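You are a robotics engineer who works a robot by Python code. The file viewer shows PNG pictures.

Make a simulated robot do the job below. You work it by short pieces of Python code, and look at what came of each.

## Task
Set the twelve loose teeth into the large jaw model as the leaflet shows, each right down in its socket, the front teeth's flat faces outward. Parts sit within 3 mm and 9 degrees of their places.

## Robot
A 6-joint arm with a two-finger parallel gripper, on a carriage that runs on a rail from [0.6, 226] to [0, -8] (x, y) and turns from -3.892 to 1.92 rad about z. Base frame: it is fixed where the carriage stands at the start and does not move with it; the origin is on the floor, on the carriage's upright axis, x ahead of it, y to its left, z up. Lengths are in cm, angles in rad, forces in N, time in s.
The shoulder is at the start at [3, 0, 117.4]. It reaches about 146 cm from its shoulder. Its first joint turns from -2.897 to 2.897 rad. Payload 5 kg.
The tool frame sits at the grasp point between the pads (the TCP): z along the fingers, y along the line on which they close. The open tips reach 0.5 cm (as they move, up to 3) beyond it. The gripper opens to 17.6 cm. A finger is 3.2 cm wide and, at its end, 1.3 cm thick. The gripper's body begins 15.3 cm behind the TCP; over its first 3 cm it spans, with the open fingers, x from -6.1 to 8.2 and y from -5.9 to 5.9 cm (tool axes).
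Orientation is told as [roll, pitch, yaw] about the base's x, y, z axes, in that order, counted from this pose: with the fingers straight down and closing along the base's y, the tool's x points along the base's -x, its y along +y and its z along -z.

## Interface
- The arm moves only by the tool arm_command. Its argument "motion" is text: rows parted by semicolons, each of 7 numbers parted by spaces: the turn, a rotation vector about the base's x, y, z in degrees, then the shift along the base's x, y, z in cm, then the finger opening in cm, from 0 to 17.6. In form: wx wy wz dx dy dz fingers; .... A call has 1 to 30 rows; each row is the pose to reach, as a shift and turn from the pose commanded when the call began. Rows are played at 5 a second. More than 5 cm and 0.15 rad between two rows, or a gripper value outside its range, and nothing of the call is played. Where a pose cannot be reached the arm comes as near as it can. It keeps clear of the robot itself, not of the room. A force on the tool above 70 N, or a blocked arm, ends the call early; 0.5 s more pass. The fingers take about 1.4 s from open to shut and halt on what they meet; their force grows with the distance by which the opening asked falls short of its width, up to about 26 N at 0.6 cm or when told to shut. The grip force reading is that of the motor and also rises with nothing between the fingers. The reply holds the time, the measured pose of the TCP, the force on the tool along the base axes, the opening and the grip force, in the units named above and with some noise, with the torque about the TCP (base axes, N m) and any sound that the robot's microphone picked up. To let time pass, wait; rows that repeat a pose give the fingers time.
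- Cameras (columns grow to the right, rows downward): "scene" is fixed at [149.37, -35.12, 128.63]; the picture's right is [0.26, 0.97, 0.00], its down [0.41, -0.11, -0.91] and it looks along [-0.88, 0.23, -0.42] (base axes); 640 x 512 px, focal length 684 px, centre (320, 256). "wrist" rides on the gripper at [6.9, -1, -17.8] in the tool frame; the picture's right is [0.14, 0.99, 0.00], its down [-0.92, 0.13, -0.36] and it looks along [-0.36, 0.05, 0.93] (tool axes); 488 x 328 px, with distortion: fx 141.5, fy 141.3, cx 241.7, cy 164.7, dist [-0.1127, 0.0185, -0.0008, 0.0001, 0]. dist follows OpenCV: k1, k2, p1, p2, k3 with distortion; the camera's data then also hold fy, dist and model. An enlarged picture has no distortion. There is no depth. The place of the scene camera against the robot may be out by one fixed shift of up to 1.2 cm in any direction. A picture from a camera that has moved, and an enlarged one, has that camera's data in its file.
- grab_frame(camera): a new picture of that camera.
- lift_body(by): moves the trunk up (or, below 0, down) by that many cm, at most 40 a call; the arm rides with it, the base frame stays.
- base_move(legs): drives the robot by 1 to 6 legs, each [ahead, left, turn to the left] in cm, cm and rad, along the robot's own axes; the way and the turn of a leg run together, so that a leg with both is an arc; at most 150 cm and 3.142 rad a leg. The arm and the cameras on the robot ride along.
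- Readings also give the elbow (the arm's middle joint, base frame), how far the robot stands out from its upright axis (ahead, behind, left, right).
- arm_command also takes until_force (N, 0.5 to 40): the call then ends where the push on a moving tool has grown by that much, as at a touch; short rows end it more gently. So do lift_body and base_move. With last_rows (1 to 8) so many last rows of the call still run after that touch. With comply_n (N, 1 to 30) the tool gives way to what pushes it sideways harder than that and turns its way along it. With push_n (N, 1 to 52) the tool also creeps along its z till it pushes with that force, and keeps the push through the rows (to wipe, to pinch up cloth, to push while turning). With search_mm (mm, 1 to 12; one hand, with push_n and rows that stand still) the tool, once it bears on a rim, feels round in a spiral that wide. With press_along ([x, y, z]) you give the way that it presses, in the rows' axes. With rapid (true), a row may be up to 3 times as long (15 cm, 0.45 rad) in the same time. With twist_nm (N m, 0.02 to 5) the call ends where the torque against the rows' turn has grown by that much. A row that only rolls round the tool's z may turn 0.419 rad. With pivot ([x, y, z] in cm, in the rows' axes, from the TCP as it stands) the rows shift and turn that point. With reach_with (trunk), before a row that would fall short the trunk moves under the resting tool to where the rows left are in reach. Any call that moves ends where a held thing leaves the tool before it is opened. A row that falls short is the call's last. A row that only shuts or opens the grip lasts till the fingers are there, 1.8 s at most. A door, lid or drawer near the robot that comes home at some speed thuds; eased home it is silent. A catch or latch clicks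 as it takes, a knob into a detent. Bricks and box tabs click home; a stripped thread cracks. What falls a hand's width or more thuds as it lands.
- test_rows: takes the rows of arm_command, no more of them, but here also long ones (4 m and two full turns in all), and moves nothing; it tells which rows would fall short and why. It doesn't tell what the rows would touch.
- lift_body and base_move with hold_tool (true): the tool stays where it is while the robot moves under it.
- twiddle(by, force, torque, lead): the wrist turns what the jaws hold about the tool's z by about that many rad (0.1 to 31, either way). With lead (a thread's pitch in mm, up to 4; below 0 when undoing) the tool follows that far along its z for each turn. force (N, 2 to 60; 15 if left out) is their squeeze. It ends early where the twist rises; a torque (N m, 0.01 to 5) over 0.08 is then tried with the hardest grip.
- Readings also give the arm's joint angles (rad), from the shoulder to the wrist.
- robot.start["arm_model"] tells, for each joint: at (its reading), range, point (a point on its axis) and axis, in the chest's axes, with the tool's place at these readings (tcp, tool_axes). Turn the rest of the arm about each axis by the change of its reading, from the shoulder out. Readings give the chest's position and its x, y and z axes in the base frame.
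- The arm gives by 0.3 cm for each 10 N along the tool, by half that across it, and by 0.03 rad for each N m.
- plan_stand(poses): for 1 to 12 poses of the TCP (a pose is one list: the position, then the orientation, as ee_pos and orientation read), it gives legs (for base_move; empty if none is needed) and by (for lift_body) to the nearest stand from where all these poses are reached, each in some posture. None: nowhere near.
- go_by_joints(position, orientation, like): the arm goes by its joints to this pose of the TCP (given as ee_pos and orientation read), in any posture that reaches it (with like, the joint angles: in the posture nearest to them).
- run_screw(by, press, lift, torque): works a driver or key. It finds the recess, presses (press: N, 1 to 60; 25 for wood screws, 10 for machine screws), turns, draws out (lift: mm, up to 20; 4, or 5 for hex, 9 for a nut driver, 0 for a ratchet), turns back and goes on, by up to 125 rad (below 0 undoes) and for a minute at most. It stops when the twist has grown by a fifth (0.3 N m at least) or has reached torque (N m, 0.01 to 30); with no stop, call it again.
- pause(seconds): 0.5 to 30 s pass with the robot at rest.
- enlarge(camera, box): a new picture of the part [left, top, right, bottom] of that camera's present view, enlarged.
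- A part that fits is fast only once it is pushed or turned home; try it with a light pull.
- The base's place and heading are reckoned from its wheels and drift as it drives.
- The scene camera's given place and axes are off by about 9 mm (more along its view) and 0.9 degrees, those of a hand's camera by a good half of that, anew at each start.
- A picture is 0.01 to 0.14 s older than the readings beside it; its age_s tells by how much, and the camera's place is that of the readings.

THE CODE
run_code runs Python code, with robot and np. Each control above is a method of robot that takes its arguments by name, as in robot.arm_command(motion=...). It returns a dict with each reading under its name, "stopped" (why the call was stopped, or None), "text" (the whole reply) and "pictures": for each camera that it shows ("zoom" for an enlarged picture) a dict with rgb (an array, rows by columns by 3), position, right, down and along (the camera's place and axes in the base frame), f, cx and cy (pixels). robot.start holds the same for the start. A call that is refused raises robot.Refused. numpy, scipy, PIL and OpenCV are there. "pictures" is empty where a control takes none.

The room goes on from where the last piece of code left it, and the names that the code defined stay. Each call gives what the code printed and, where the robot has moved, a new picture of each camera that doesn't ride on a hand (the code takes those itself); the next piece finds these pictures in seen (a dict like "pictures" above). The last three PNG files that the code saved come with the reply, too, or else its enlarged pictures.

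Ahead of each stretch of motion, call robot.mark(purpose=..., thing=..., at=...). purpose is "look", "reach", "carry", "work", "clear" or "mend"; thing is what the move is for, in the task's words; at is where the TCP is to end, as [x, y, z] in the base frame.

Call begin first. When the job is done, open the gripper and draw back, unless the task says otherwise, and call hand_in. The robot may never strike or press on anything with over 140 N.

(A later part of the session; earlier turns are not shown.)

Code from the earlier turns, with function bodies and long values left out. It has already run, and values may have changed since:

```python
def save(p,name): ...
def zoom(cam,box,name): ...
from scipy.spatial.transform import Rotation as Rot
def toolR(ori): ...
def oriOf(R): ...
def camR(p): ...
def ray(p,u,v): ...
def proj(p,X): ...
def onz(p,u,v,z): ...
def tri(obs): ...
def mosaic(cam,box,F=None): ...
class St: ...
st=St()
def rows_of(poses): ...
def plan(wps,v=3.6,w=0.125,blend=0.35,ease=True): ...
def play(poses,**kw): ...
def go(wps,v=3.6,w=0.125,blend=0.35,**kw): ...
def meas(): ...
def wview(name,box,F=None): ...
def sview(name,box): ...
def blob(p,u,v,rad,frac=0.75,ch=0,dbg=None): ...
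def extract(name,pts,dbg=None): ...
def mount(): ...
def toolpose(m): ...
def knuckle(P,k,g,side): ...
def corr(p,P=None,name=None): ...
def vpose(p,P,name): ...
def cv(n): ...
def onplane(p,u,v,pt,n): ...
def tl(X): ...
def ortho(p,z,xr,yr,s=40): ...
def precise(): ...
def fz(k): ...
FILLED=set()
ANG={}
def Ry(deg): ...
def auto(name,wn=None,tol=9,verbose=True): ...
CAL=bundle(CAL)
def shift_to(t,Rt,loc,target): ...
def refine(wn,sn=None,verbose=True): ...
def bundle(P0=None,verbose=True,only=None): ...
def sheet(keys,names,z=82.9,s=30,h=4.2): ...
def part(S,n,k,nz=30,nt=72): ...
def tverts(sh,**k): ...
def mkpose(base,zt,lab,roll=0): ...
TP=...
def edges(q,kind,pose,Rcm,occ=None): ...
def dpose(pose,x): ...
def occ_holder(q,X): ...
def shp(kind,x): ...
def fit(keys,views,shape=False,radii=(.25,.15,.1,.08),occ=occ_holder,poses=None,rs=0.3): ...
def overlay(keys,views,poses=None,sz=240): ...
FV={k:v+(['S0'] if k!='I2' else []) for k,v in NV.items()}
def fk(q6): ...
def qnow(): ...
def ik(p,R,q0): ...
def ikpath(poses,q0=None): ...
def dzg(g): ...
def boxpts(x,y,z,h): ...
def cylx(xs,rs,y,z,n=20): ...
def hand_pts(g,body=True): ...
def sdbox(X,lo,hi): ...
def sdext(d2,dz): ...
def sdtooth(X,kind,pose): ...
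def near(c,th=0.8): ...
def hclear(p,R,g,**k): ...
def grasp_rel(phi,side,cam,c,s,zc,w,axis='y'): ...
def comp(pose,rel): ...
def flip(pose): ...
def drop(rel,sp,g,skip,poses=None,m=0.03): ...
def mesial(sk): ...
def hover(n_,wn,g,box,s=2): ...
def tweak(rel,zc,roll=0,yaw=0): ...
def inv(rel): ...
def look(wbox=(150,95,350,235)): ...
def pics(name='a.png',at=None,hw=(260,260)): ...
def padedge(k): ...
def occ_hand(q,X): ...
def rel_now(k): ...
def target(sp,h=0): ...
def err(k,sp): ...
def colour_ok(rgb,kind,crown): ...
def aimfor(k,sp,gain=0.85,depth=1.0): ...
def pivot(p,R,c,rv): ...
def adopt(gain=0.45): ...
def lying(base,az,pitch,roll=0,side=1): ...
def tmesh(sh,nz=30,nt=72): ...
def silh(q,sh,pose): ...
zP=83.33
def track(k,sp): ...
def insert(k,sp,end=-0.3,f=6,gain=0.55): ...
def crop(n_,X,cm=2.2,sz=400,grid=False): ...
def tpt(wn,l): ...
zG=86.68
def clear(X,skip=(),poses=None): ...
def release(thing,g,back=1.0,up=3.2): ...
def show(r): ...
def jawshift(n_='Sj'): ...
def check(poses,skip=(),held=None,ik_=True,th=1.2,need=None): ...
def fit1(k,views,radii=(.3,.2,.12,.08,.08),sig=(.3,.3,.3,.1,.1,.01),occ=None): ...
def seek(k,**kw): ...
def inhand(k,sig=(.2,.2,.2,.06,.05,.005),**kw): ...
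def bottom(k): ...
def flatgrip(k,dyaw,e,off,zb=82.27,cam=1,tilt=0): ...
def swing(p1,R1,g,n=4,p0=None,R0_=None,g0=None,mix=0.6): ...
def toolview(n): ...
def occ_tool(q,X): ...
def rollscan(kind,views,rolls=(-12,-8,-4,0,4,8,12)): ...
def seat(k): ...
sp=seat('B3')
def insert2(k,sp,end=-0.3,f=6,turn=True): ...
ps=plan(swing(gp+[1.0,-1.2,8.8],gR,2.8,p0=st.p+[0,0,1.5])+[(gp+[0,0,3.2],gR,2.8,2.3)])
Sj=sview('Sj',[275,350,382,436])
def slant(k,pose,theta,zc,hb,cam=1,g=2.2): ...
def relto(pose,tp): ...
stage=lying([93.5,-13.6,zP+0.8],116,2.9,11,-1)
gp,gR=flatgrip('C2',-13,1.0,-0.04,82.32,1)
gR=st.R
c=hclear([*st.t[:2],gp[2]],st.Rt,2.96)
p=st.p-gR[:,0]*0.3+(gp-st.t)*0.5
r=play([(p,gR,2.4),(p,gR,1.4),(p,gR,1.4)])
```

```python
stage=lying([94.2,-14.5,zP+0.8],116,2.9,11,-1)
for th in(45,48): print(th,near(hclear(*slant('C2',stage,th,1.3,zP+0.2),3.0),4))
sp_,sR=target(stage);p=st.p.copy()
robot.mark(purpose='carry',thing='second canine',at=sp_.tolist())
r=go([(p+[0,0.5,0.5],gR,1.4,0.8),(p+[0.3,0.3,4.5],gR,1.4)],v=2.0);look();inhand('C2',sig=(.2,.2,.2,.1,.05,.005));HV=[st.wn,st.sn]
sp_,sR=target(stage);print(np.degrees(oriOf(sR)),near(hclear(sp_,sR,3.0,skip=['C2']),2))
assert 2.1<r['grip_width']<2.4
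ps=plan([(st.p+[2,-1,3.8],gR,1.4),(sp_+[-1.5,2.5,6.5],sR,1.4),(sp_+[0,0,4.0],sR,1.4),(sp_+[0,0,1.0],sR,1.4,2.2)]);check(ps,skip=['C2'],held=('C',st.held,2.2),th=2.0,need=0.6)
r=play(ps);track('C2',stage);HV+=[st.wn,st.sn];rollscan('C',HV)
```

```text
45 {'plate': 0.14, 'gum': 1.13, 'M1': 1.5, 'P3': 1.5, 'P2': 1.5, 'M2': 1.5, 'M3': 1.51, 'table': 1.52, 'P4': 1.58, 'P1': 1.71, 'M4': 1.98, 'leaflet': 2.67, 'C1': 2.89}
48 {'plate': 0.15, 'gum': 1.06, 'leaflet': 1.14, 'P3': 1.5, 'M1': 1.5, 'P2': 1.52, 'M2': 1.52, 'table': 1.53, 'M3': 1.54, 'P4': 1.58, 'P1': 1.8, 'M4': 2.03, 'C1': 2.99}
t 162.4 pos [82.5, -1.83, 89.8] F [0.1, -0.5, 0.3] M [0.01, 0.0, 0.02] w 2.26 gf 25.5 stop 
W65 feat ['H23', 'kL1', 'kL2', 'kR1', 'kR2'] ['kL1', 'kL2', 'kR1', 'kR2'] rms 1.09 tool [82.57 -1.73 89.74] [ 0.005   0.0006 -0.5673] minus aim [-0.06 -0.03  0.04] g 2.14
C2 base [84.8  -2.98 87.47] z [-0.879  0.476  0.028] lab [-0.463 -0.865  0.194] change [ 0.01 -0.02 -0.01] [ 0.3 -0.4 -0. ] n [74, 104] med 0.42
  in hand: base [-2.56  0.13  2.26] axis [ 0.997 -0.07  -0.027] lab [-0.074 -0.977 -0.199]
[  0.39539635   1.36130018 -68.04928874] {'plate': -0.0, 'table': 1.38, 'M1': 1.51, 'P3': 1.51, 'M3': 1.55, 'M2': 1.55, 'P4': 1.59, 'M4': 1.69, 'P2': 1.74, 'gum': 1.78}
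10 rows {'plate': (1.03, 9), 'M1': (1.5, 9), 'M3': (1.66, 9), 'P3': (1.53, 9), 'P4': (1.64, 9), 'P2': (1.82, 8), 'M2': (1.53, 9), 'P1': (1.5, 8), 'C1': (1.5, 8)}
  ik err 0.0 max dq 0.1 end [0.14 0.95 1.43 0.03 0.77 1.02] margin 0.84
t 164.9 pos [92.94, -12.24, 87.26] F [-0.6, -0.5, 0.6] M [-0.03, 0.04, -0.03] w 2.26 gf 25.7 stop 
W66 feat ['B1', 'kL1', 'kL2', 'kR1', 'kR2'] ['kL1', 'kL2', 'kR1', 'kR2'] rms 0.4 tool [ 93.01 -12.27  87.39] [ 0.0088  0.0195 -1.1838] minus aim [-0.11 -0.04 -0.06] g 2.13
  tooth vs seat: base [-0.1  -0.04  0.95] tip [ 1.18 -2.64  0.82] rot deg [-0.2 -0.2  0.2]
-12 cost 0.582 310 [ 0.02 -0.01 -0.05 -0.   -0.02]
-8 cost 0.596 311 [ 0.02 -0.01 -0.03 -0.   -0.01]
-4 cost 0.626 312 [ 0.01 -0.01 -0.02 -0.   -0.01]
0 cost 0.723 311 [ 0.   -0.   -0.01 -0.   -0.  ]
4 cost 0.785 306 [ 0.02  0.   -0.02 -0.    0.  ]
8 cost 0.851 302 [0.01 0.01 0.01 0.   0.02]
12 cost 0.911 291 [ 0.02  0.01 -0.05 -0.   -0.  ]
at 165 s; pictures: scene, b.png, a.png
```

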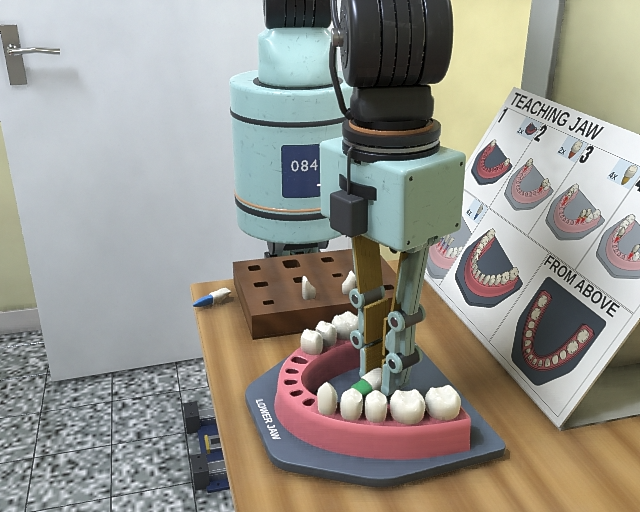

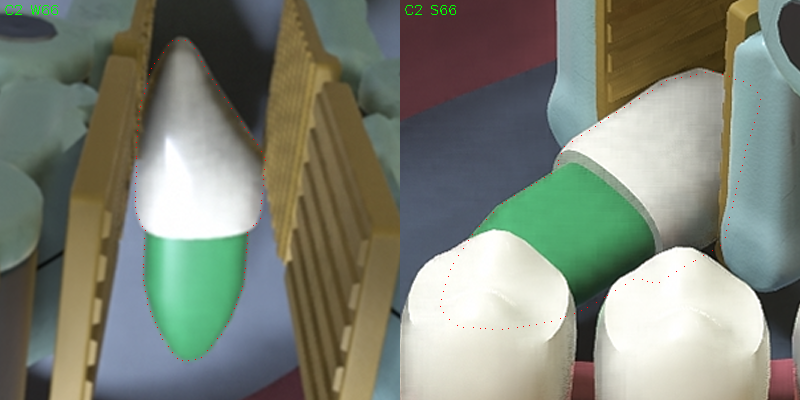

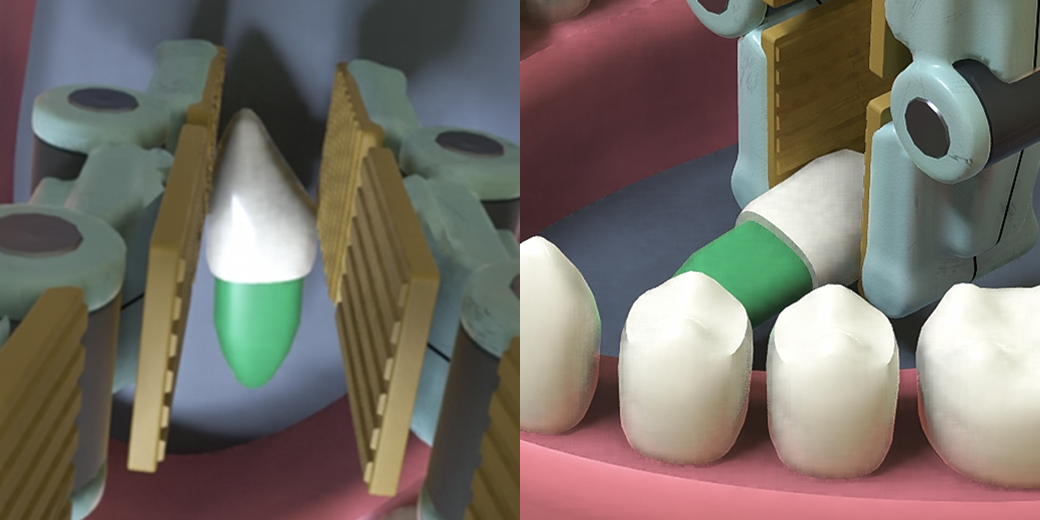

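```python
r=go([(st.p+[0,0,-0.85],sR,1.4)],v=0.43,until_force=3);track('C2',stage);print(bottom('C2'))
p=st.p.copy();b,R=TP['C2'];TP['C2']=lying([*b[:2],zP+0.8],np.degrees(np.arctan2(R[1,2],R[0,2])),2.9,11,-1)
gp,gR=slant('C2',TP['C2'],45.5,1.25,zP+0.2)
robot.mark(purpose='reach',thing='second canine',at=gp.tolist())
r=play([(p+[0,0,0.05],sR,3.2)])
ps=plan([(p+[0,0,0.9],sR,3.2,1.0),(gp+[0,0,1.4],gR,3.2)],w=0.115);check(ps,need=0.2,th=3.5)
r=play(ps);look();seek('C2',sig=(.3,.3,.1,.1,.01,.002));pics()
st.held=rel_now('C2');rollscan('C',[st.wn,st.sn])
```

```text
t 165.9 pos [93.01, -12.29, 86.66] F [0.2, 0.0, -0.6] M [0.01, -0.03, 0.03] w 2.26 gf 25.5 stop 
W67 feat ['kL1', 'kL2', 'kR1', 'kR2'] ['kL1', 'kL2', 'kR1', 'kR2'] rms 0.52 tool [ 93.04 -12.28  86.7 ] [ 0.0087  0.0223 -1.1837] minus aim [-0.09 -0.06  0.09] g 2.14
  tooth vs seat: base [-0.07 -0.05  0.25] tip [ 1.21 -2.65  0.1 ] rot deg [-0.  -0.1  0.2]
83.60401507423154
t 166.7 pos [93.01, -12.29, 86.62] F [-0.2, -0.6, -0.5] M [0.01, 0.02, 0.0] w 3.25 gf 0.0 stop 
9 rows {'table': (2.07, 0), 'plate': (0.69, 0), 'gum': (1.75, 8), 'P1': (1.59, 8), 'P2': (1.5, 8), 'P3': (1.5, 2), 'P4': (1.5, 6), 'C1': (2.79, 8), 'C2': (0.42, 0), 'M1': (1.37, 8), 'M2': (1.5, 4), 'M3': (1.5, 5), 'M4': (1.8, 0), 'leaflet': (3.3, 8)}
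  ik err 0.0 max dq 0.25 end [-0.11  0.95  1.74 -1.44  0.74  2.48] margin 0.52
t 169.1 pos [93.06, -12.63, 88.02] F [-0.6, 0.1, 0.6] M [-0.07, -0.06, 0.06] w 3.25 gf 0.1 stop 
W68 feat ['kL1', 'kL2', 'kR1', 'kR2'] ['kL2'] rms 0.45 tool [ 93.02 -12.68  88.06] [ 0.0017 -0.7945 -1.1089] minus aim [-0.14 -0.08 -0.02] g 3.24
C2 base [ 94.14 -14.4   84.12] z [-0.445  0.894  0.046] lab [-0.875 -0.445  0.19 ] change [ 0.02  0.15 -0.01] [-0.2  0.3  0. ] n [70, 23] med 0.44
-12 cost 0.777 94 [-0.01 -0.03  0.01  0.02 -0.01]
-8 cost 0.652 93 [-0.01 -0.02  0.01  0.01 -0.  ]
-4 cost 0.541 92 [ 0.   -0.01  0.01 -0.    0.  ]
0 cost 0.433 90 [ 0.01 -0.    0.01 -0.    0.01]
4 cost 0.686 95 [-0.05  0.02  0.05 -0.01 -0.01]
8 cost 0.683 95 [-0.03  0.02  0.02 -0.01 -0.01]
12 cost 0.843 95 [-0.03  0.02  0.01 -0.01 -0.01]
at 169 s; pictures: scene, b.png, a.png
```

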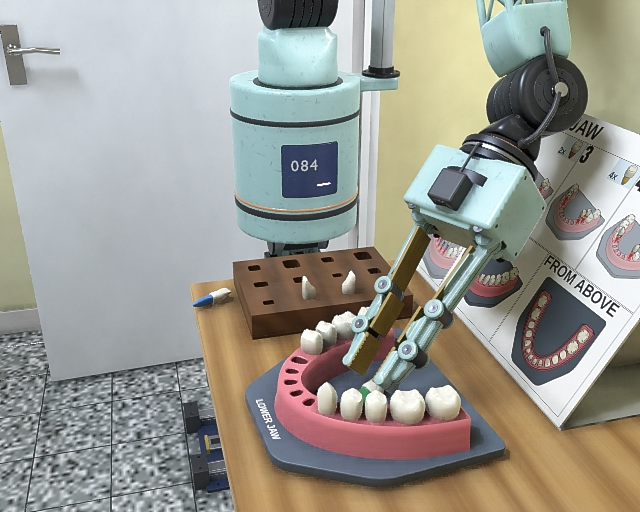

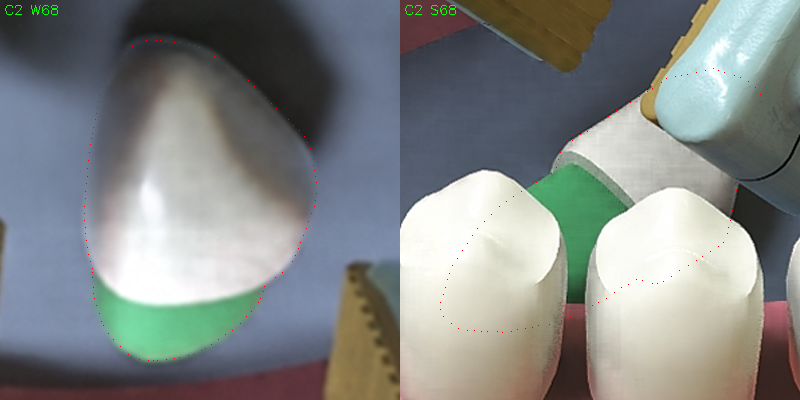

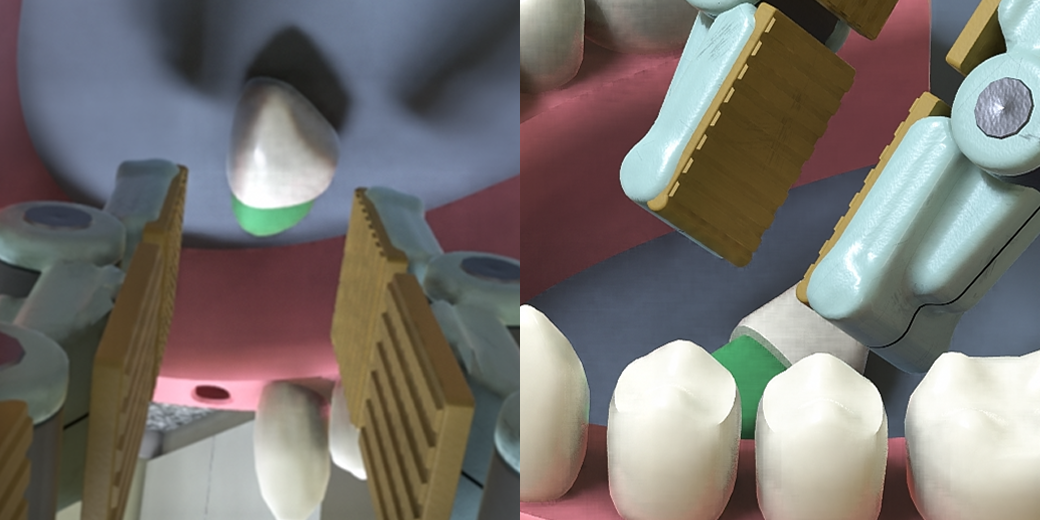

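```python
gp,_=slant('C2',TP['C2'],45.5,1.15,zP+0.14);adopt()
r=go([(gp+[0,0,0.9],gR,2.9),(gp,gR,2.9)],v=0.45,until_force=3)
look();print(st.t-gp,near(hclear(st.t,st.Rt,2.9),3),padedge('C2'))
assert np.abs(st.t-gp).max()<0.25
p=st.p+(gp-st.t)*0.5
r=play([(p,gR,2.4),(p,gR,1.4),(p,gR,1.4)])
assert 2.0<r['grip_width']<2.45
look();st.held=rel_now('C2');inhand('C2',sig=(.2,.2,.2,.1,.05,.05));print(padedge('C2'))
sp=seat('A3');ip,iR=target(sp)
robot.mark(purpose='carry',thing='second canine',at=ip.tolist())
r=go([(p+[0,0,4.7],gR,1.4)],v=2.0);look();inhand('C2',sig=(.2,.2,.2,.1,.05,.05));HV=[st.wn,st.sn];rollscan('C',HV);pics()
```

```text
t 170.4 pos [93.09, -12.53, 86.71] F [0.5, 0.5, -0.4] M [0.0, 0.03, -0.03] w 2.9 gf 0.0 stop 
W69 feat ['kL1', 'kL2', 'kR1', 'kR2'] ['kL2'] rms 0.68 tool [ 93.21 -12.52  86.65] [ 0.0024 -0.797  -1.11  ] minus aim [-0.01  0.02  0.03] g 2.93
[-0.00958946  0.02393132  0.02619339] {'plate': 0.11, 'C2': 0.32, 'gum': 1.12, 'table': 1.49, 'M1': 1.5, 'P3': 1.5, 'M2': 1.51, 'P2': 1.51, 'M3': 1.51, 'P4': 1.61, 'P1': 1.74, 'M4': 2.06, 'leaflet': 2.51, 'C1': 2.91} [array([0.99, 1.28, 1.08]), array([ 0.43, -1.57,  1.08]), array([-1.36,  1.73, -1.05]), array([-1.91, -1.11, -1.05])]
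t 171.8 pos [93.17, -12.54, 86.68] F [-0.8, -0.5, 0.1] M [-0.01, -0.02, -0.06] w 2.29 gf 24.9 stop 
W70 feat ['kL1', 'kR1', 'kR2'] ['kR2'] rms 0.73 tool [ 93.12 -12.56  86.54] [ 0.0039 -0.7969 -1.1106] minus aim [-0.1  -0.01 -0.07] g 2.14
C2 base [ 94.17 -14.46  84.21] z [-0.42   0.903  0.089] lab [-0.882 -0.429  0.193] change [ 0.03 -0.06  0.1 ] [ 1.  -2.7  0.1] n [59, 23] med 0.37
  in hand: base [0.15 0.08 3.18] axis [ 0.633  0.028 -0.774] lab [-0.133 -0.981 -0.144]
[array([1.21, 1.04, 1.06]), array([ 0.76, -1.2 ,  1.12]), array([-1.24,  1.47, -0.96]), array([-1.68, -0.78, -0.9 ])]
t 173.1 pos [93.13, -12.54, 91.37] F [0.5, 0.1, -0.5] M [0.0, 0.0, 0.0] w 2.29 gf 25.2 stop 
W71 feat ['kL1', 'kL2', 'kR1', 'kR2'] [] rms 0.49 tool [ 93.21 -12.54  91.4 ] [ 0.0019 -0.7956 -1.1108] minus aim [-0.02  0.02  0.09] g 2.15
C2 base [ 94.19 -14.41  88.98] z [-0.449  0.892  0.049] lab [-0.882 -0.451  0.139] change [-0.06  0.03 -0.09] [-1.4  2.6 -3.1] n [76, 74] med 0.36
  in hand: base [0.25 0.04 3.2 ] axis [ 0.664 -0.005 -0.748] lab [-0.108 -0.99  -0.09 ]
-12 cost 1.118 141 [-0.01 -0.02  0.02 -0.   -0.02]
-8 cost 0.865 149 [-0.02 -0.02  0.04 -0.   -0.01]
-4 cost 0.637 150 [-0.01 -0.01  0.02 -0.   -0.  ]
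0 cost 0.628 154 [ 0. -0.  0. -0.  0.]
4 cost 0.829 148 [-0.    0.01 -0.02  0.   -0.  ]
8 cost 1.021 145 [-0.01  0.02 -0.03  0.   -0.  ]
12 cost 1.182 143 [ 0.01  0.02 -0.03  0.01  0.  ]
at 173 s; pictures: scene, b.png, a.png
```

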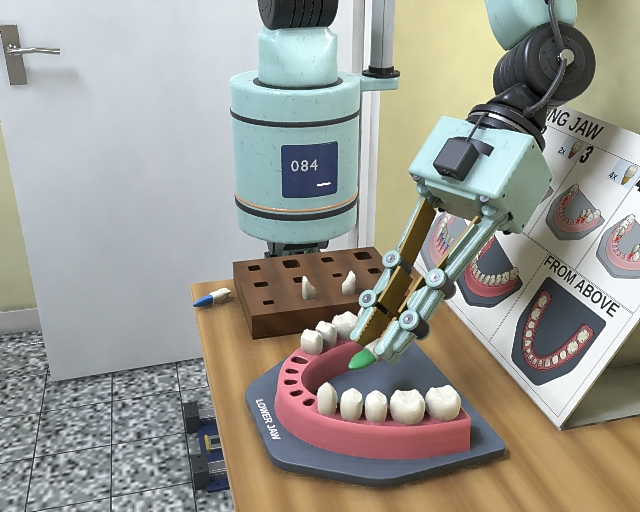

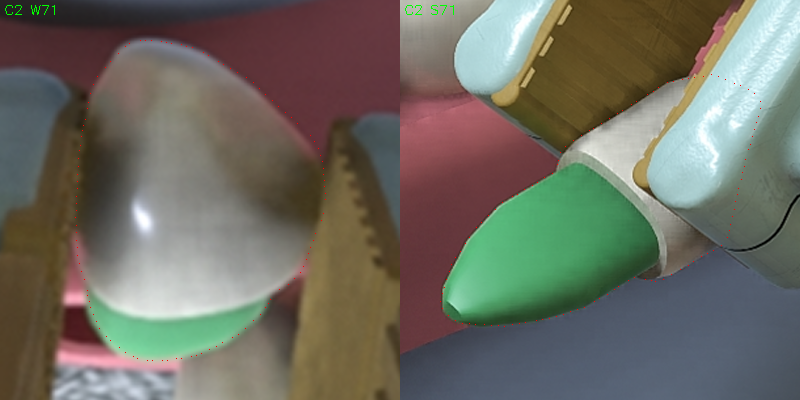

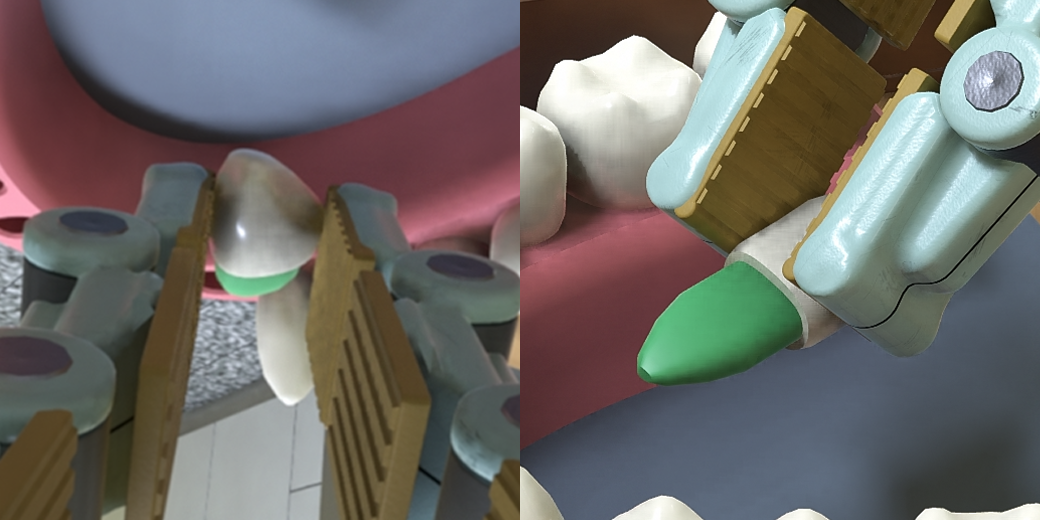

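```python
st.held=dpose(st.held,np.r_[0,0,0.01,0,0,np.radians(-1.7)]);ip,iR=target(sp)
print('drop',drop(inv(st.held),sp,2.2,['C2']))
ps=plan([(ip+[0.5,1.5,6.3],iR,1.4),(ip+[0,0,3.9],iR,1.4,2.0)]);check(ps,skip=['C2'],held=('C',st.held,2.2),th=2.0,need=0.5)
tx=robot.test_rows(motion=rows_of(ps+[(ip+[0,0,0.6],iR,1.6)]))['text'];print(tx);assert tx.startswith('every row')
r=play(ps);track('C2',sp)
```

```text
drop 1.05
15 rows {'gum': (0.96, 14), 'P1': (1.54, 0), 'P3': (1.5, 4), 'P4': (0.88, 13), 'C1': (1.5, 3)}
  ik err 0.0 max dq 0.3 end [0.36 1.33 0.57 0.33 1.89 0.49] margin 0.11
every row is in reach
t 176.4 pos [90.93, -22.61, 92.84] F [0.4, 0.1, -0.5] M [0.06, 0.02, -0.02] w 2.29 gf 25.4 stop 
W72 feat ['H10', 'H20', 'A2', 'kL1', 'kL2', 'kR2'] [] rms 0.53 tool [ 91.07 -22.74  92.72] [ 0.0038  0.7249 -0.8489] minus aim [-0.09 -0.09 -0.1 ] g 2.17
  tooth vs seat: base [-0.08 -0.08  3.8 ] tip [-0.06 -0.06  0.9 ] rot deg [ 0.2 -0.4 -0.1]
at 176 s; pictures: scene, b.png, a.png
```

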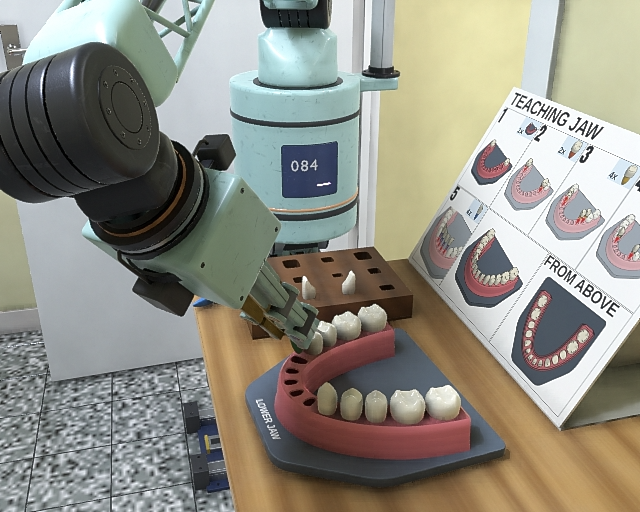

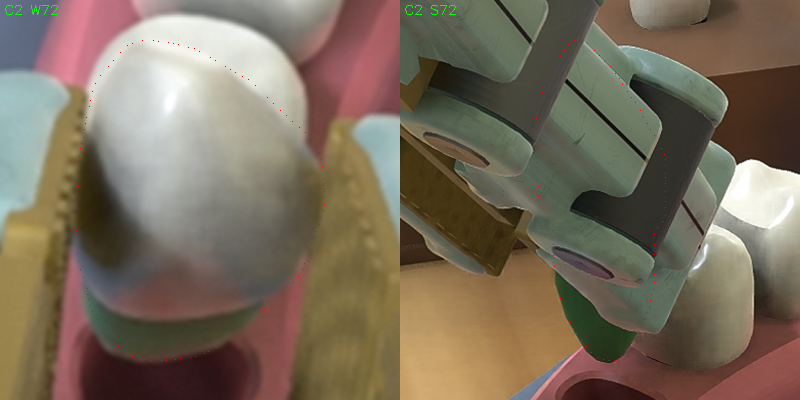

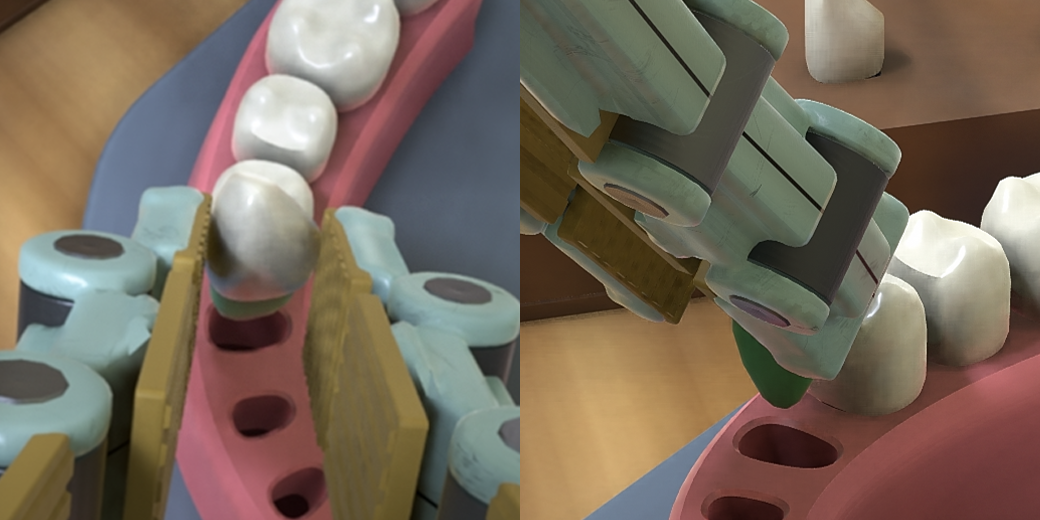

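```python
r=insert2('C2',sp,end=0.6,f=5)
```

```text
t 177.8 pos [90.97, -22.69, 90.9] F [0.3, -0.4, -0.4] M [-0.03, 0.03, 0.01] w 2.29 gf 25.5 stop 
W73 feat ['H10', 'H20', 'A2', 'kL1', 'kL2', 'kR1', 'kR2'] [] rms 1.59 tool [ 91.02 -22.86  90.82] [ 0.0014  0.7223 -0.8522] minus aim [-0.18 -0.24 -0.1 ] g 2.16
  tooth vs seat: base [-0.12 -0.2   1.9 ] tip [-0.1 -0.2 -1. ] rot deg [ 0.1 -0.4 -0.2]
(aim resynced)
t 179.5 pos [91.1, -22.42, 89.88] F [-0.6, -0.4, 0.2] M [-0.01, 0.01, -0.01] w 2.29 gf 25.7 stop stopped in row 5: the force on the tool changed by as much a
W74 feat ['H20', 'kL1', 'kL2', 'kR1', 'kR2'] [] rms 0.88 tool [ 91.26 -22.54  89.91] [-0.0015  0.7243 -0.8451] minus aim [ 0.16 -0.12  0.03] g 2.17
  tooth vs seat: base [0.09 0.1  0.99] tip [ 0.1   0.11 -1.91] rot deg [ 0.1 -0.2  0.3]
at 179 s; pictures: scene, b.png, a.png
```

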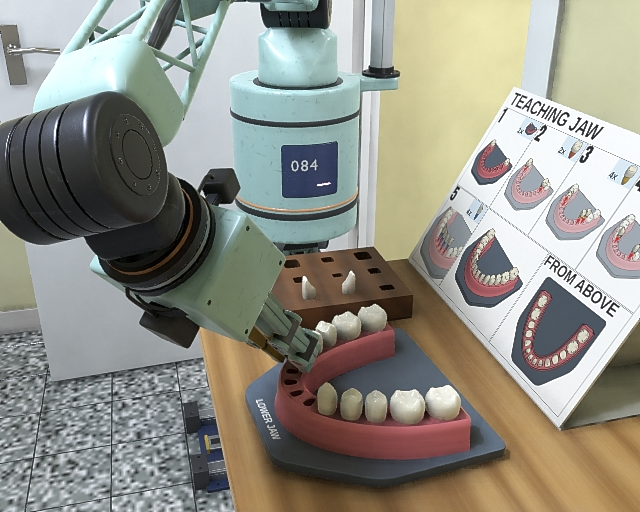

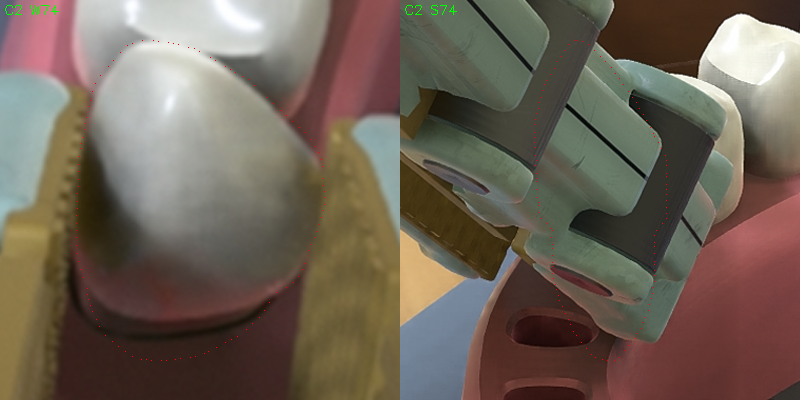

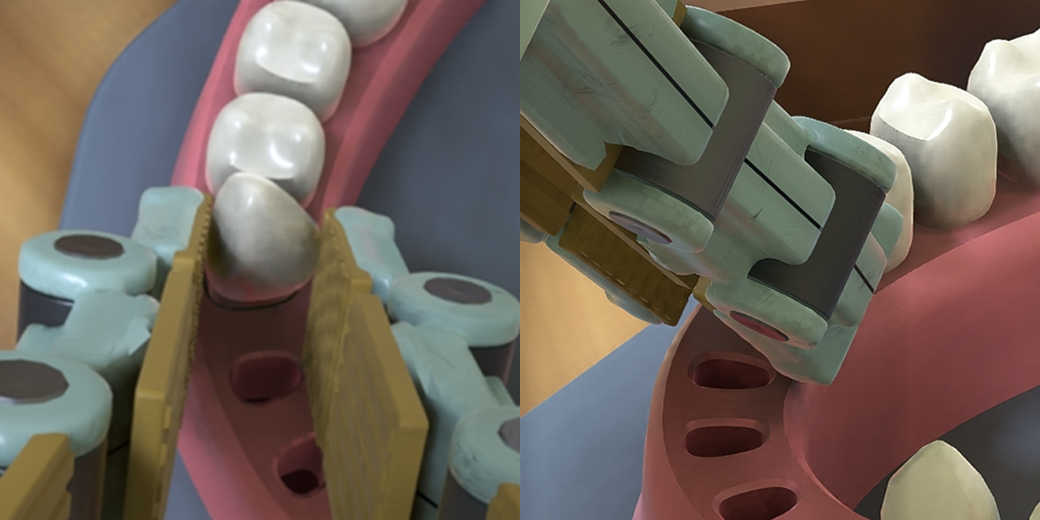

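```python
p=st.p.copy();R_=st.R
robot.mark(purpose='clear',thing='second canine',at=(p+[0,0,3]).tolist())
r=play([(p+[-0.04,-0.04,0],R_,2.9)])
look();TP['C2']=sp;overlay(['C2'],{'C2':[st.wn,st.sn]},sz=400).save('b.png');pics(at=sp[0])
```

```text
t 180.0 pos [91.31, -22.62, 89.91] F [-0.6, 1.0, 0.7] M [0.07, 0.02, 0.03] w 2.87 gf 0.0 stop 
W75 feat ['H20', 'kL1', 'kL2', 'kR2'] [] rms 0.65 tool [ 91.3  -22.67  89.89] [-0.001  0.726 -0.845] minus aim [ 0.24 -0.21  0.01] g 2.87
at 180 s; pictures: scene, b.png, a.png
```

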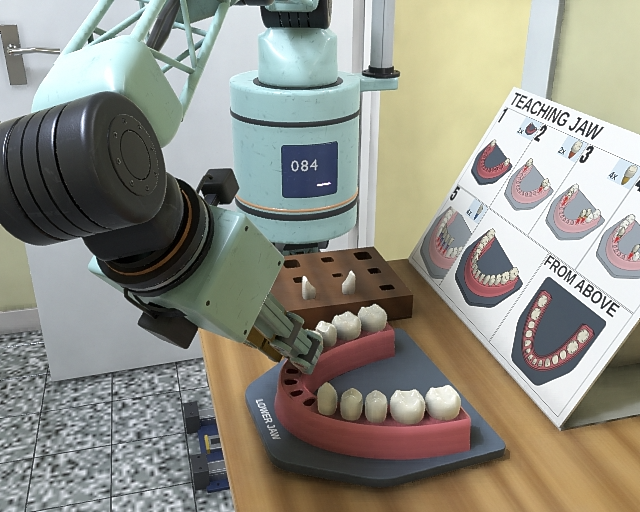

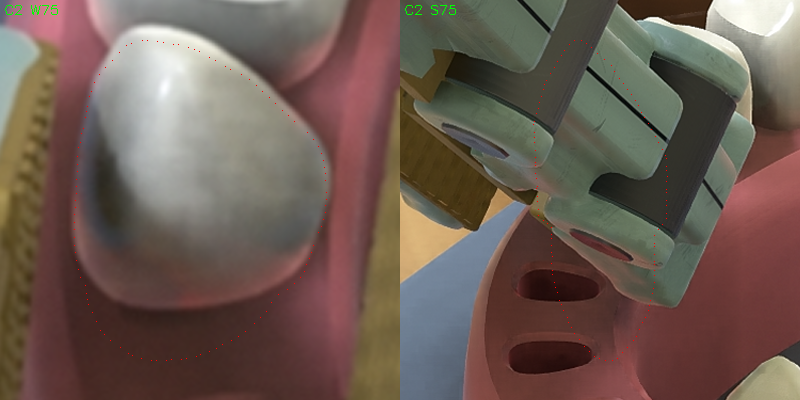

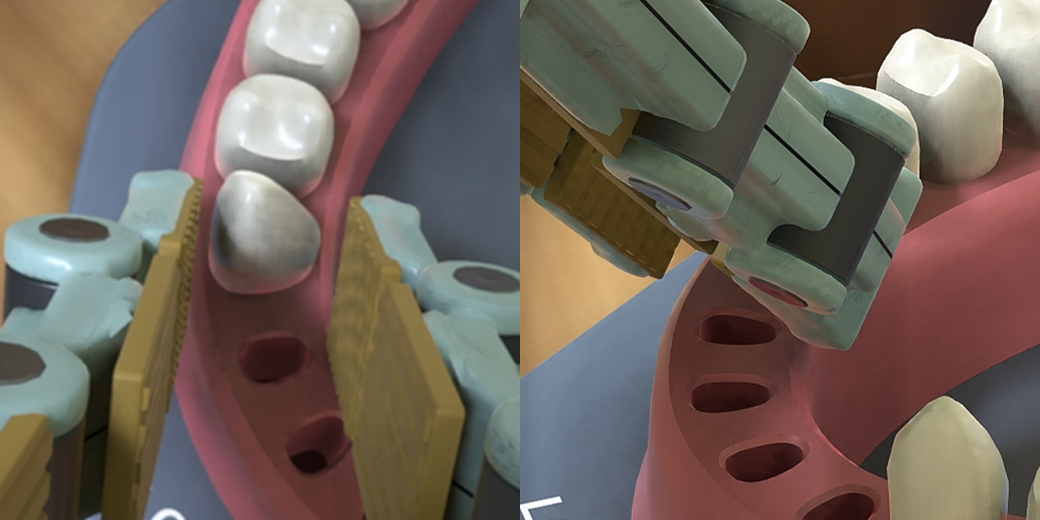

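```python
FILLED.add('A3')
fit(['I1','I2','I3','I4'],{'I1':['W0','W2','W4','W9','S0'],'I2':['W5b','W7','W8','W39','W9'],'I3':FV['I3'],'I4':FV['I4']},radii=(.12,.08))
b,R=TP['I2'];TP['I2']=lying(b,np.degrees(np.arctan2(R[1,2],R[0,2])),1.8,-8,1);b,R=TP['I2'];print(R[:,1])
tip=b-2.95*R[:,2];edge=b+2.73*R[:,2]+0.45*R[:,1];print(tip,edge)
for yw in(0,-1.5,-3):
    gp=np.array([78.93,(tip[1]+edge[1])/2,82.24+2.97]);print(yw,near(hclear(gp,Ry(yw),6.6),1.5))
for az,bs in((42,(92.3,-13.6)),(55,(92.6,-13.4))):
  stage=lying([*bs,zP+0.67],az,1.8,-8,1)
  print('stage',near(hclear(*comp(stage,relto(TP['I2'],(gp,Ry(-1)))),6.6),2))
  TP['Ix']=stage;tp=flatgrip('Ix',0,0.45,0,zP+0.3,1);del TP['Ix'];rel=relto(stage,tp);ip,iR=comp(seat('B2'),rel)
  print(near(hclear(*tp,2.6),2),near(hclear(ip,iR,2.4),2),ik(*tp,np.array([0.1,1,1,0,.8,2]))[0].round(2),ik(ip,iR,np.array([0.5,1,1.3,1.7,1.5,0.3])))
for dy,e in((0,-0.3),(0,-0.45),(-6,-0.3)):
    tp=flatgrip('I1',dy,e,0,82.3,1) if False else None
b,R=TP['I1'];azI1=np.degrees(np.arctan2(R[1,2],R[0,2]))
for e in(-0.2,-0.35,-0.5):
    p=b+R[:,2]*(e+1.6);p[2]=82.35+2.97+dzg(1.5);tp=(p,Ry(azI1-180));rel=relto(TP['I1'],tp);PL=dict(TP);PL['I2']=seat('B2');ip,iR=comp(seat('A1'),rel)
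    print(e,near(hclear(*tp,2.1),1.5),drop(rel,seat('A1'),1.4,['I1'],PL),near(hclear(ip+[0,0,.5],iR,2.1,poses=PL),2),ik(ip,iR,np.array([0.5,1,1.3,1.2,1.5,1])))
PL['I1']=seat('A1')
for sk in('A2','B1'):
  for phi,side,s in((0,1,0),(0,1,.4),(0,1,-.4),(20,1,.8),(20,-1,.8),(35,1,1.1),(35,-1,1.1)):
    rel=grasp_rel(phi,side,1,0.4,s,0.95,1.7);print(sk,phi,side,s,drop(rel,seat(sk),1.7,[],PL,0.0),near(hclear(*comp(seat(sk),rel),1.7,poses=PL),.3))
```

```text
I1 base [ 66.35 -27.7   82.75] z [-0.393  0.92  -0.002] lab [0.027 0.014 1.   ] minz 81.91 n [125, 112, 107, 124, 69] med 0.72
I2 base [ 78.16 -10.92  82.62] z [0.128 0.991 0.027] lab [ 0.984 -0.13   0.122] minz 81.98 n [89, 129, 83, 122, 63] med 0.72
I3 base [ 74.2  -15.83  85.6 ] z [ 0.004 -0.01   1.   ] lab [-0.005 -1.    -0.01 ] minz 82.65 n [82, 74, 111, 74, 63] med 0.72
I4 base [ 74.23 -10.47  85.61] z [-0.005  0.005  1.   ] lab [ 0.005  1.    -0.005] minz 82.66 n [83, 94, 96, 71, 61] med 0.72
[ 0.98155941 -0.13111476  0.13910443]
[ 77.78222945 -13.8473194   82.53018109] [78.95075513 -8.27584187 82.7711912 ]
0 {'table': 0.17, 'holder': 0.31, 'plate': 0.44, 'I2': 0.48}
-1.5 {'table': 0.17, 'holder': 0.19, 'plate': 0.33, 'I2': 0.45}
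-3 {'holder': 0.07, 'table': 0.17, 'plate': 0.21, 'I2': 0.43}
stage {'gum': -0.69, 'P4': -0.53, 'P3': -0.31, 'C2': 0.07, 'plate': 0.17, 'M1': 1.5, 'M4': 1.51, 'M2': 1.51, 'table': 1.55}
{'plate': 0.14, 'M2': 1.51, 'table': 1.52, 'P2': 1.52, 'P1': 1.53, 'C1': 1.85, 'gum': 1.92} {'gum': 0.42, 'C2': 0.76, 'C1': 1.09, 'P1': 1.5, 'P4': 1.52} [0.13 0.96 1.41 0.   0.76 2.28] (array([0.595006  , 1.25674564, 1.57096904, 1.77765404, 1.47130189,
       0.30708899]), np.float64(1.0566844405760416e-06))
stage {'P4': -0.19, 'gum': 0.08, 'plate': 0.17, 'C2': 0.62, 'P3': 1.12, 'M4': 1.5, 'M1': 1.51, 'table': 1.55, 'M2': 1.98}
{'plate': 0.14, 'M2': 1.5, 'P2': 1.52, 'table': 1.52, 'P1': 1.54, 'M3': 1.74, 'M4': 1.83, 'gum': 1.94} {'gum': 0.42, 'C2': 0.76, 'C1': 1.09, 'P1': 1.5, 'P4': 1.52} [0.13 0.96 1.42 0.   0.76 2.05] (array([0.595006  , 1.25674564, 1.57096904, 1.77765404, 1.47130189,
       0.30708899]), np.float64(1.0566844168146483e-06))
-0.2 {'holder': 0.11, 'table': 0.19, 'I1': 0.28} 0.25 {'gum': 0.3, 'I2': 0.86, 'C2': 0.88, 'C1': 1.51, 'P4': 1.51} (array([0.59688846, 1.52351973, 0.77702709, 1.25732853, 1.90628838,
       0.7880925 ]), np.float64(6.9977994350805095e-06))
-0.35 {'table': 0.19, 'holder': 0.2, 'I1': 0.28} 0.4 {'gum': 0.15, 'I2': 0.86, 'C2': 0.88, 'P4': 1.5, 'C1': 1.5} (array([0.59688522, 1.52589514, 0.77452999, 1.25737131, 1.9063236 ,
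       0.78821588]), np.float64(7.0523494461494355e-06))
-0.5 {'table': 0.19, 'holder': 0.26, 'I1': 0.28} 0.55 {'gum': -0.0, 'I2': 0.86, 'C2': 0.88, 'C1': 1.5, 'P4': 1.51} (array([0.59688198, 1.52827867, 0.77201112, 1.25741862, 1.90636303,
       0.78835301]), np.float64(7.107864186732958e-06))
A2 0 1 0 1.1 {'C2': -0.26, 'I1': -0.2}
A2 0 1 0.4 1.4 {'C2': -0.52, 'I1': 0.11}
A2 0 1 -0.4 1.1 {'I1': -0.26, 'C2': 0.12}
A2 20 1 0.8 2.2 {'C2': -0.52, 'gum': -0.32}
A2 20 -1 0.8 1.9 {'gum': -0.33, 'I1': -0.29}
A2 35 1 1.1 2.85 {'gum': -0.97, 'C2': -0.53, 'P4': -0.38}
A2 35 -1 1.1 2.55 {'gum': -0.97, 'I1': -0.28, 'I2': 0.19}
B1 0 1 0 1.0 {'I1': -0.25, 'I2': -0.25}
B1 0 1 0.4 1.2 {'I1': -0.3, 'I2': 0.08}
B1 0 1 -0.4 1.2 {'I2': -0.31, 'I1': 0.07}
B1 20 1 0.8 2.0 {'I1': -0.34, 'gum': -0.33}
B1 20 -1 0.8 2.0 {'I2': -0.34, 'gum': -0.33, 'C1': 0.22}
B1 35 1 1.1 2.65 {'gum': -0.97, 'I1': -0.33, 'C2': 0.19}
B1 35 -1 1.1 2.65 {'gum': -0.97, 'C1': -0.69, 'I2': -0.33}
at 180 s; pictures: none, as the robot has not moved
```

```python
for sk in('A2','B1'):
  for phi,side,s,c,zc in((0,1,-.2,.3,1.05),(25,1,-1.05,.35,1.0),(25,-1,-1.05,.35,1.0),(35,1,-1.2,.35,1.0),(35,-1,-1.2,.35,1.0),(15,1,-.6,.35,1.0),(15,-1,-.6,.35,1.0)):
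    rel=grasp_rel(phi,side,1,c,s,zc,1.7);tp=comp(seat(sk),rel);print(sk,phi,side,s,drop(rel,seat(sk),1.7,[],PL,0.0),near(hclear(*tp,1.7,poses=PL),.3),(-tp[1][:,2]).round(2))
gp=np.array([78.93,(tip[1]+edge[1])/2,82.24+2.97])
for az,bs in((60,(93.2,-12.0)),(70,(93.3,-12.5)),(55,(93.0,-11.3))):
  stage=lying([*bs,zP+0.67],az,1.8,-8,1)
  print('stage',near(hclear(*comp(stage,relto(TP['I2'],(gp,Ry(0)))),6.6),2))
  TP['Ix']=stage;tp=flatgrip('Ix',0,0.45,0,zP+0.3,1);del TP['Ix'];print(near(hclear(*tp,2.6),2))
```

```text
A2 0 1 -0.2 0.85 {'I1': -0.28, 'C2': -0.07} [-0. -0.  1.]
A2 25 1 -1.05 0.15 {'I1': -0.06} [-0.38  0.19  0.91]
A2 25 -1 -1.05 0.4 {'C2': -0.2} [ 0.38 -0.19  0.91]
A2 35 1 -1.2 0.0 {'I1': 0.13} [-0.52  0.25  0.82]
A2 35 -1 -1.2 0.0 {'C2': 0.01} [ 0.52 -0.25  0.82]
A2 15 1 -0.6 0.5 {'I1': -0.24, 'C2': 0.24} [-0.23  0.11  0.97]
A2 15 -1 -0.6 0.75 {'C2': -0.4, 'I1': 0.23} [ 0.23 -0.11  0.97]
B1 0 1 -0.2 0.9 {'I2': -0.34, 'I1': -0.12} [-0. -0.  1.]
B1 25 1 -1.05 0.2 {'I2': -0.11} [-0.41 -0.11  0.91]
B1 25 -1 -1.05 0.2 {'I1': -0.1} [0.41 0.11 0.91]
B1 35 1 -1.2 0.0 {'I2': 0.08} [-0.55 -0.15  0.82]
B1 35 -1 -1.2 0.0 {'I1': 0.09} [0.55 0.15 0.82]
B1 15 1 -0.6 0.55 {'I2': -0.3, 'I1': 0.19} [-0.25 -0.07  0.97]
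B1 15 -1 -0.6 0.55 {'I1': -0.29, 'I2': 0.2} [0.25 0.07 0.97]
stage {'plate': 0.17, 'gum': 1.3, 'P4': 1.31, 'C2': 1.5, 'P3': 1.5, 'M4': 1.51, 'table': 1.55, 'M1': 1.87}
{'plate': 0.14, 'M2': 1.5, 'P2': 1.52, 'table': 1.52, 'M4': 1.55, 'gum': 1.78}
stage {'plate': 0.17, 'P4': 1.5, 'P3': 1.5, 'C2': 1.5, 'C1': 1.5, 'gum': 1.52, 'table': 1.55}
{'plate': 0.14, 'M2': 1.5, 'table': 1.52, 'P2': 1.52, 'M4': 1.53, 'M3': 1.81, 'gum': 1.95}
stage {'plate': 0.17, 'gum': 1.27, 'P3': 1.37, 'M1': 1.5, 'C2': 1.5, 'P4': 1.51, 'M4': 1.51, 'table': 1.55}
{'plate': 0.14, 'M2': 1.5, 'M4': 1.51, 'table': 1.52, 'P2': 1.79, 'gum': 1.9}
at 180 s; pictures: none, as the robot has not moved
```

```python
p=st.p.copy();R_=st.R;gR=Ry(-0.5)
r=play([(p+[0,0,1]-0.3*R_[:,2],R_,3.0),(p+[0,0,3.3]-R_[:,2],R_,3.2)])
robot.mark(purpose='reach',thing='first incisor',at=gp.tolist())
ps=plan([(gp+[1,-0.8,9],gR,6.6),(gp+[0,0,4.2],gR,6.6,2.4)]);check(ps,th=2,need=0.6)
r=play(ps);look((110,95,370,235));seek('I2',radii=(.12,.08),sig=(.1,.1,.1,.03,.003,.002));pics();print(near(hclear([*st.t[:2],gp[2]],st.Rt,st.gw)))
Sj=sview('Sj',[270,320,377,406]);save(Sj,'c.png');jawshift()
```

```text
t 181.2 pos [91.69, -23.2, 94.16] F [0.4, -0.5, 0.3] M [0.01, 0.0, -0.01] w 3.17 gf 0.0 stop 
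12 rows {'P3': (1.51, 3), 'P4': (1.51, 2), 'C2': (1.5, 0), 'M1': (1.51, 4), 'M3': (1.5, 6), 'holder': (0.93, 11), 'I3': (1.5, 10), 'I2': (1.79, 11), 'I4': (1.51, 11)}
  ik err 0.0 max dq 0.19 end [ 0.14  0.77  1.82  0.    0.54 -0.14] margin 0.17
t 184.4 pos [79.14, -11.04, 89.66] F [0.3, -0.7, 0.4] M [-0.01, -0.03, 0.03] w 6.68 gf 0.1 stop 
W76 feat ['H20', 'H23', 'kR1', 'kR2'] ['kL1', 'kL2', 'kR1', 'kR2'] rms 0.58 tool [ 79.14 -11.01  89.64] [ 0.0022 -0.0052 -0.0085] minus aim [0.21 0.05 0.23] g 6.69
I2 base [ 78.14 -10.92  82.71] z [0.134 0.99  0.032] lab [ 0.981 -0.138  0.139] change [-0.02 -0.    0.09] [-0.4  0.  -0. ] n [68, 9] med 0.26
{'table': 0.16, 'plate': 0.18, 'I2': 0.47, 'holder': 0.48}
shift px {'A2': [-1.9, -0.2], 'A1': [0.0, -0.0], 'B1': [-1.1, -0.0]}
at 184 s; pictures: scene, b.png, a.png, c.png
```

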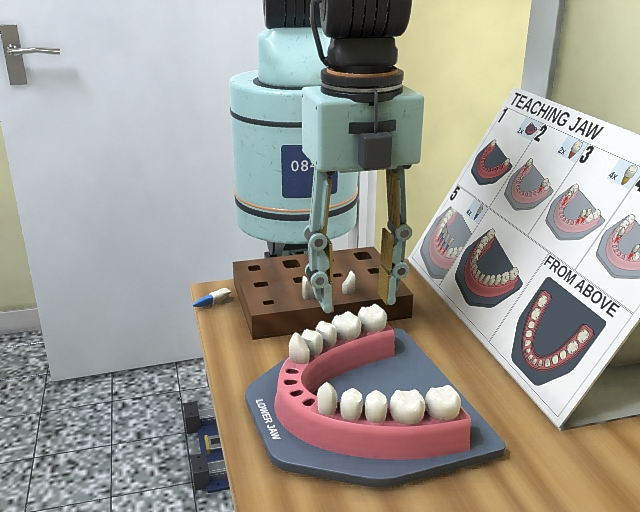

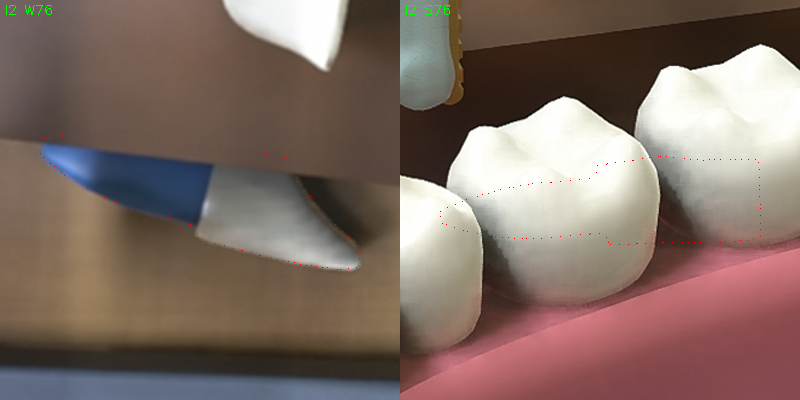

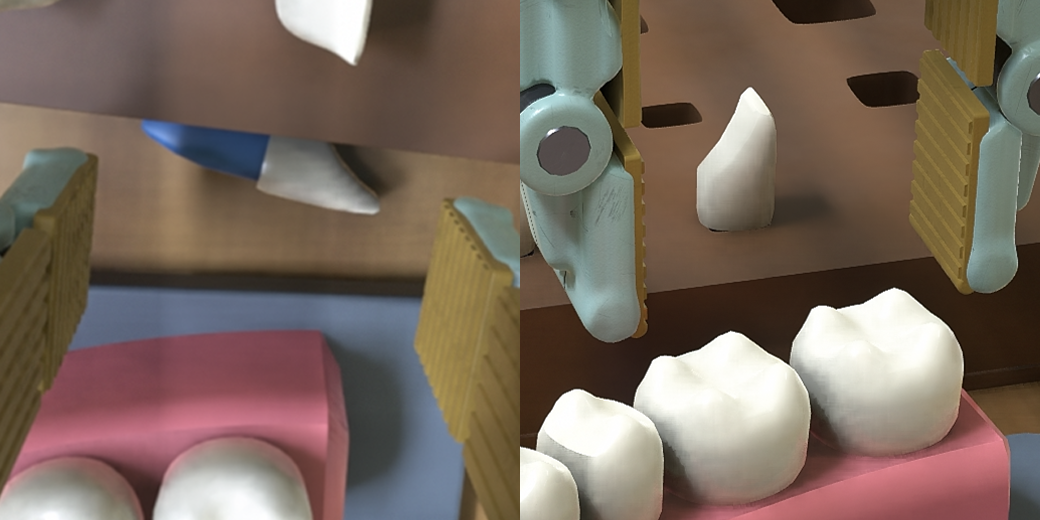

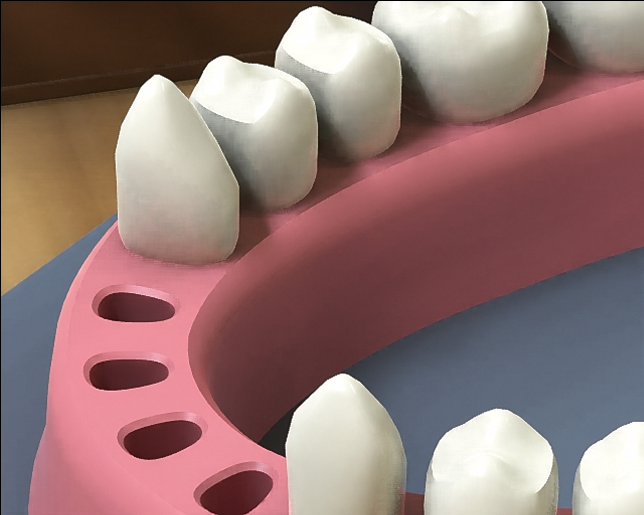

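```python
TP['I2']=(np.array([78.17,-10.92,82.62]),TP['I2'][1]);WB_=(110,95,370,235)
adopt()
r=go([(gp+[0,0,3.5],gR,6.6),(gp+[0,0,1.6],gR,6.6)],v=1.0,until_force=4);look(WB_);c=hclear([*st.t[:2],gp[2]],st.Rt,6.68);print(st.t-gp,near(c))
assert not r['stopped']
p=st.p+(gp-st.t)*[0.45,0.45,1]
r=go([(p,gR,6.6)],v=0.5,until_force=4);look(WB_);print(st.t-gp,near(hclear(st.t,st.Rt,6.68)),padedge('I2'))
assert np.abs(st.t-gp).max()<0.22
p=st.p+(gp-st.t)*[0.4,0.4,0.6]
r=play([(p,gR,5.95),(p,gR,5.25),(p,gR,5.25)])
look(WB_);st.held=rel_now('I2');st.gw=5.6;fit1('I2',[st.wn],sig=(.15,.15,.05,.1,.02,.005));st.held=rel_now('I2');pics()
```

```text
t 185.9 pos [78.96, -11.06, 86.74] F [0.1, 0.3, -0.1] M [0.02, 0.02, -0.01] w 6.68 gf 0.0 stop 
W77 feat ['H20', 'H23', 'kR1', 'kR2'] ['kL1', 'kL2', 'kR1', 'kR2'] rms 0.65 tool [ 79.04 -11.18  86.65] [ 0.0022 -0.0031 -0.0091] minus aim [ 0.11 -0.12 -0.16] g 6.69
[ 0.10647718 -0.120844    1.43881154] {'table': 0.16, 'plate': 0.28, 'holder': 0.38, 'I2': 0.4}
t 187.1 pos [78.83, -11.2, 85.19] F [-0.7, 0.7, 0.7] M [0.03, 0.01, 0.02] w 6.68 gf 0.1 stop 
W78 feat ['H20', 'H23', 'kL2', 'kR1', 'kR2'] ['kL1', 'kL2', 'kR1', 'kR2'] rms 0.65 tool [ 79.04 -11.17  85.2 ] [ 0.0004 -0.0053 -0.0093] minus aim [ 0.15 -0.16 -0.17] g 6.69
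[ 0.10669689 -0.10735652 -0.00583282] {'table': 0.16, 'plate': 0.28, 'holder': 0.38, 'I2': 0.41} [array([-0.22, -0.29, -3.65]), array([-0.31, -1.15,  2.97]), array([-0.66,  2.85, -3.25]), array([-0.75,  1.99,  3.37])]
t 188.3 pos [78.83, -11.13, 85.07] F [0.6, 0.4, 0.5] M [0.0, 0.0, -0.02] w 5.59 gf 11.1 stop 
W79 feat ['H20', 'H23', 'kL2', 'kR1', 'kR2'] ['kL1', 'kL2', 'kR1', 'kR2'] rms 0.49 tool [ 79.01 -11.17  85.11] [ 0.0018 -0.0039 -0.0083] minus aim [ 0.17 -0.2  -0.26] g 5.52
I2 base [ 78.1  -11.04  82.61] z [0.156 0.987 0.031] lab [ 0.977 -0.159  0.138] change [-0.07 -0.12 -0.01] [-1.3 -0.3 -0. ] n [52] med 0.29
at 188 s; pictures: scene, b.png, a.png
```

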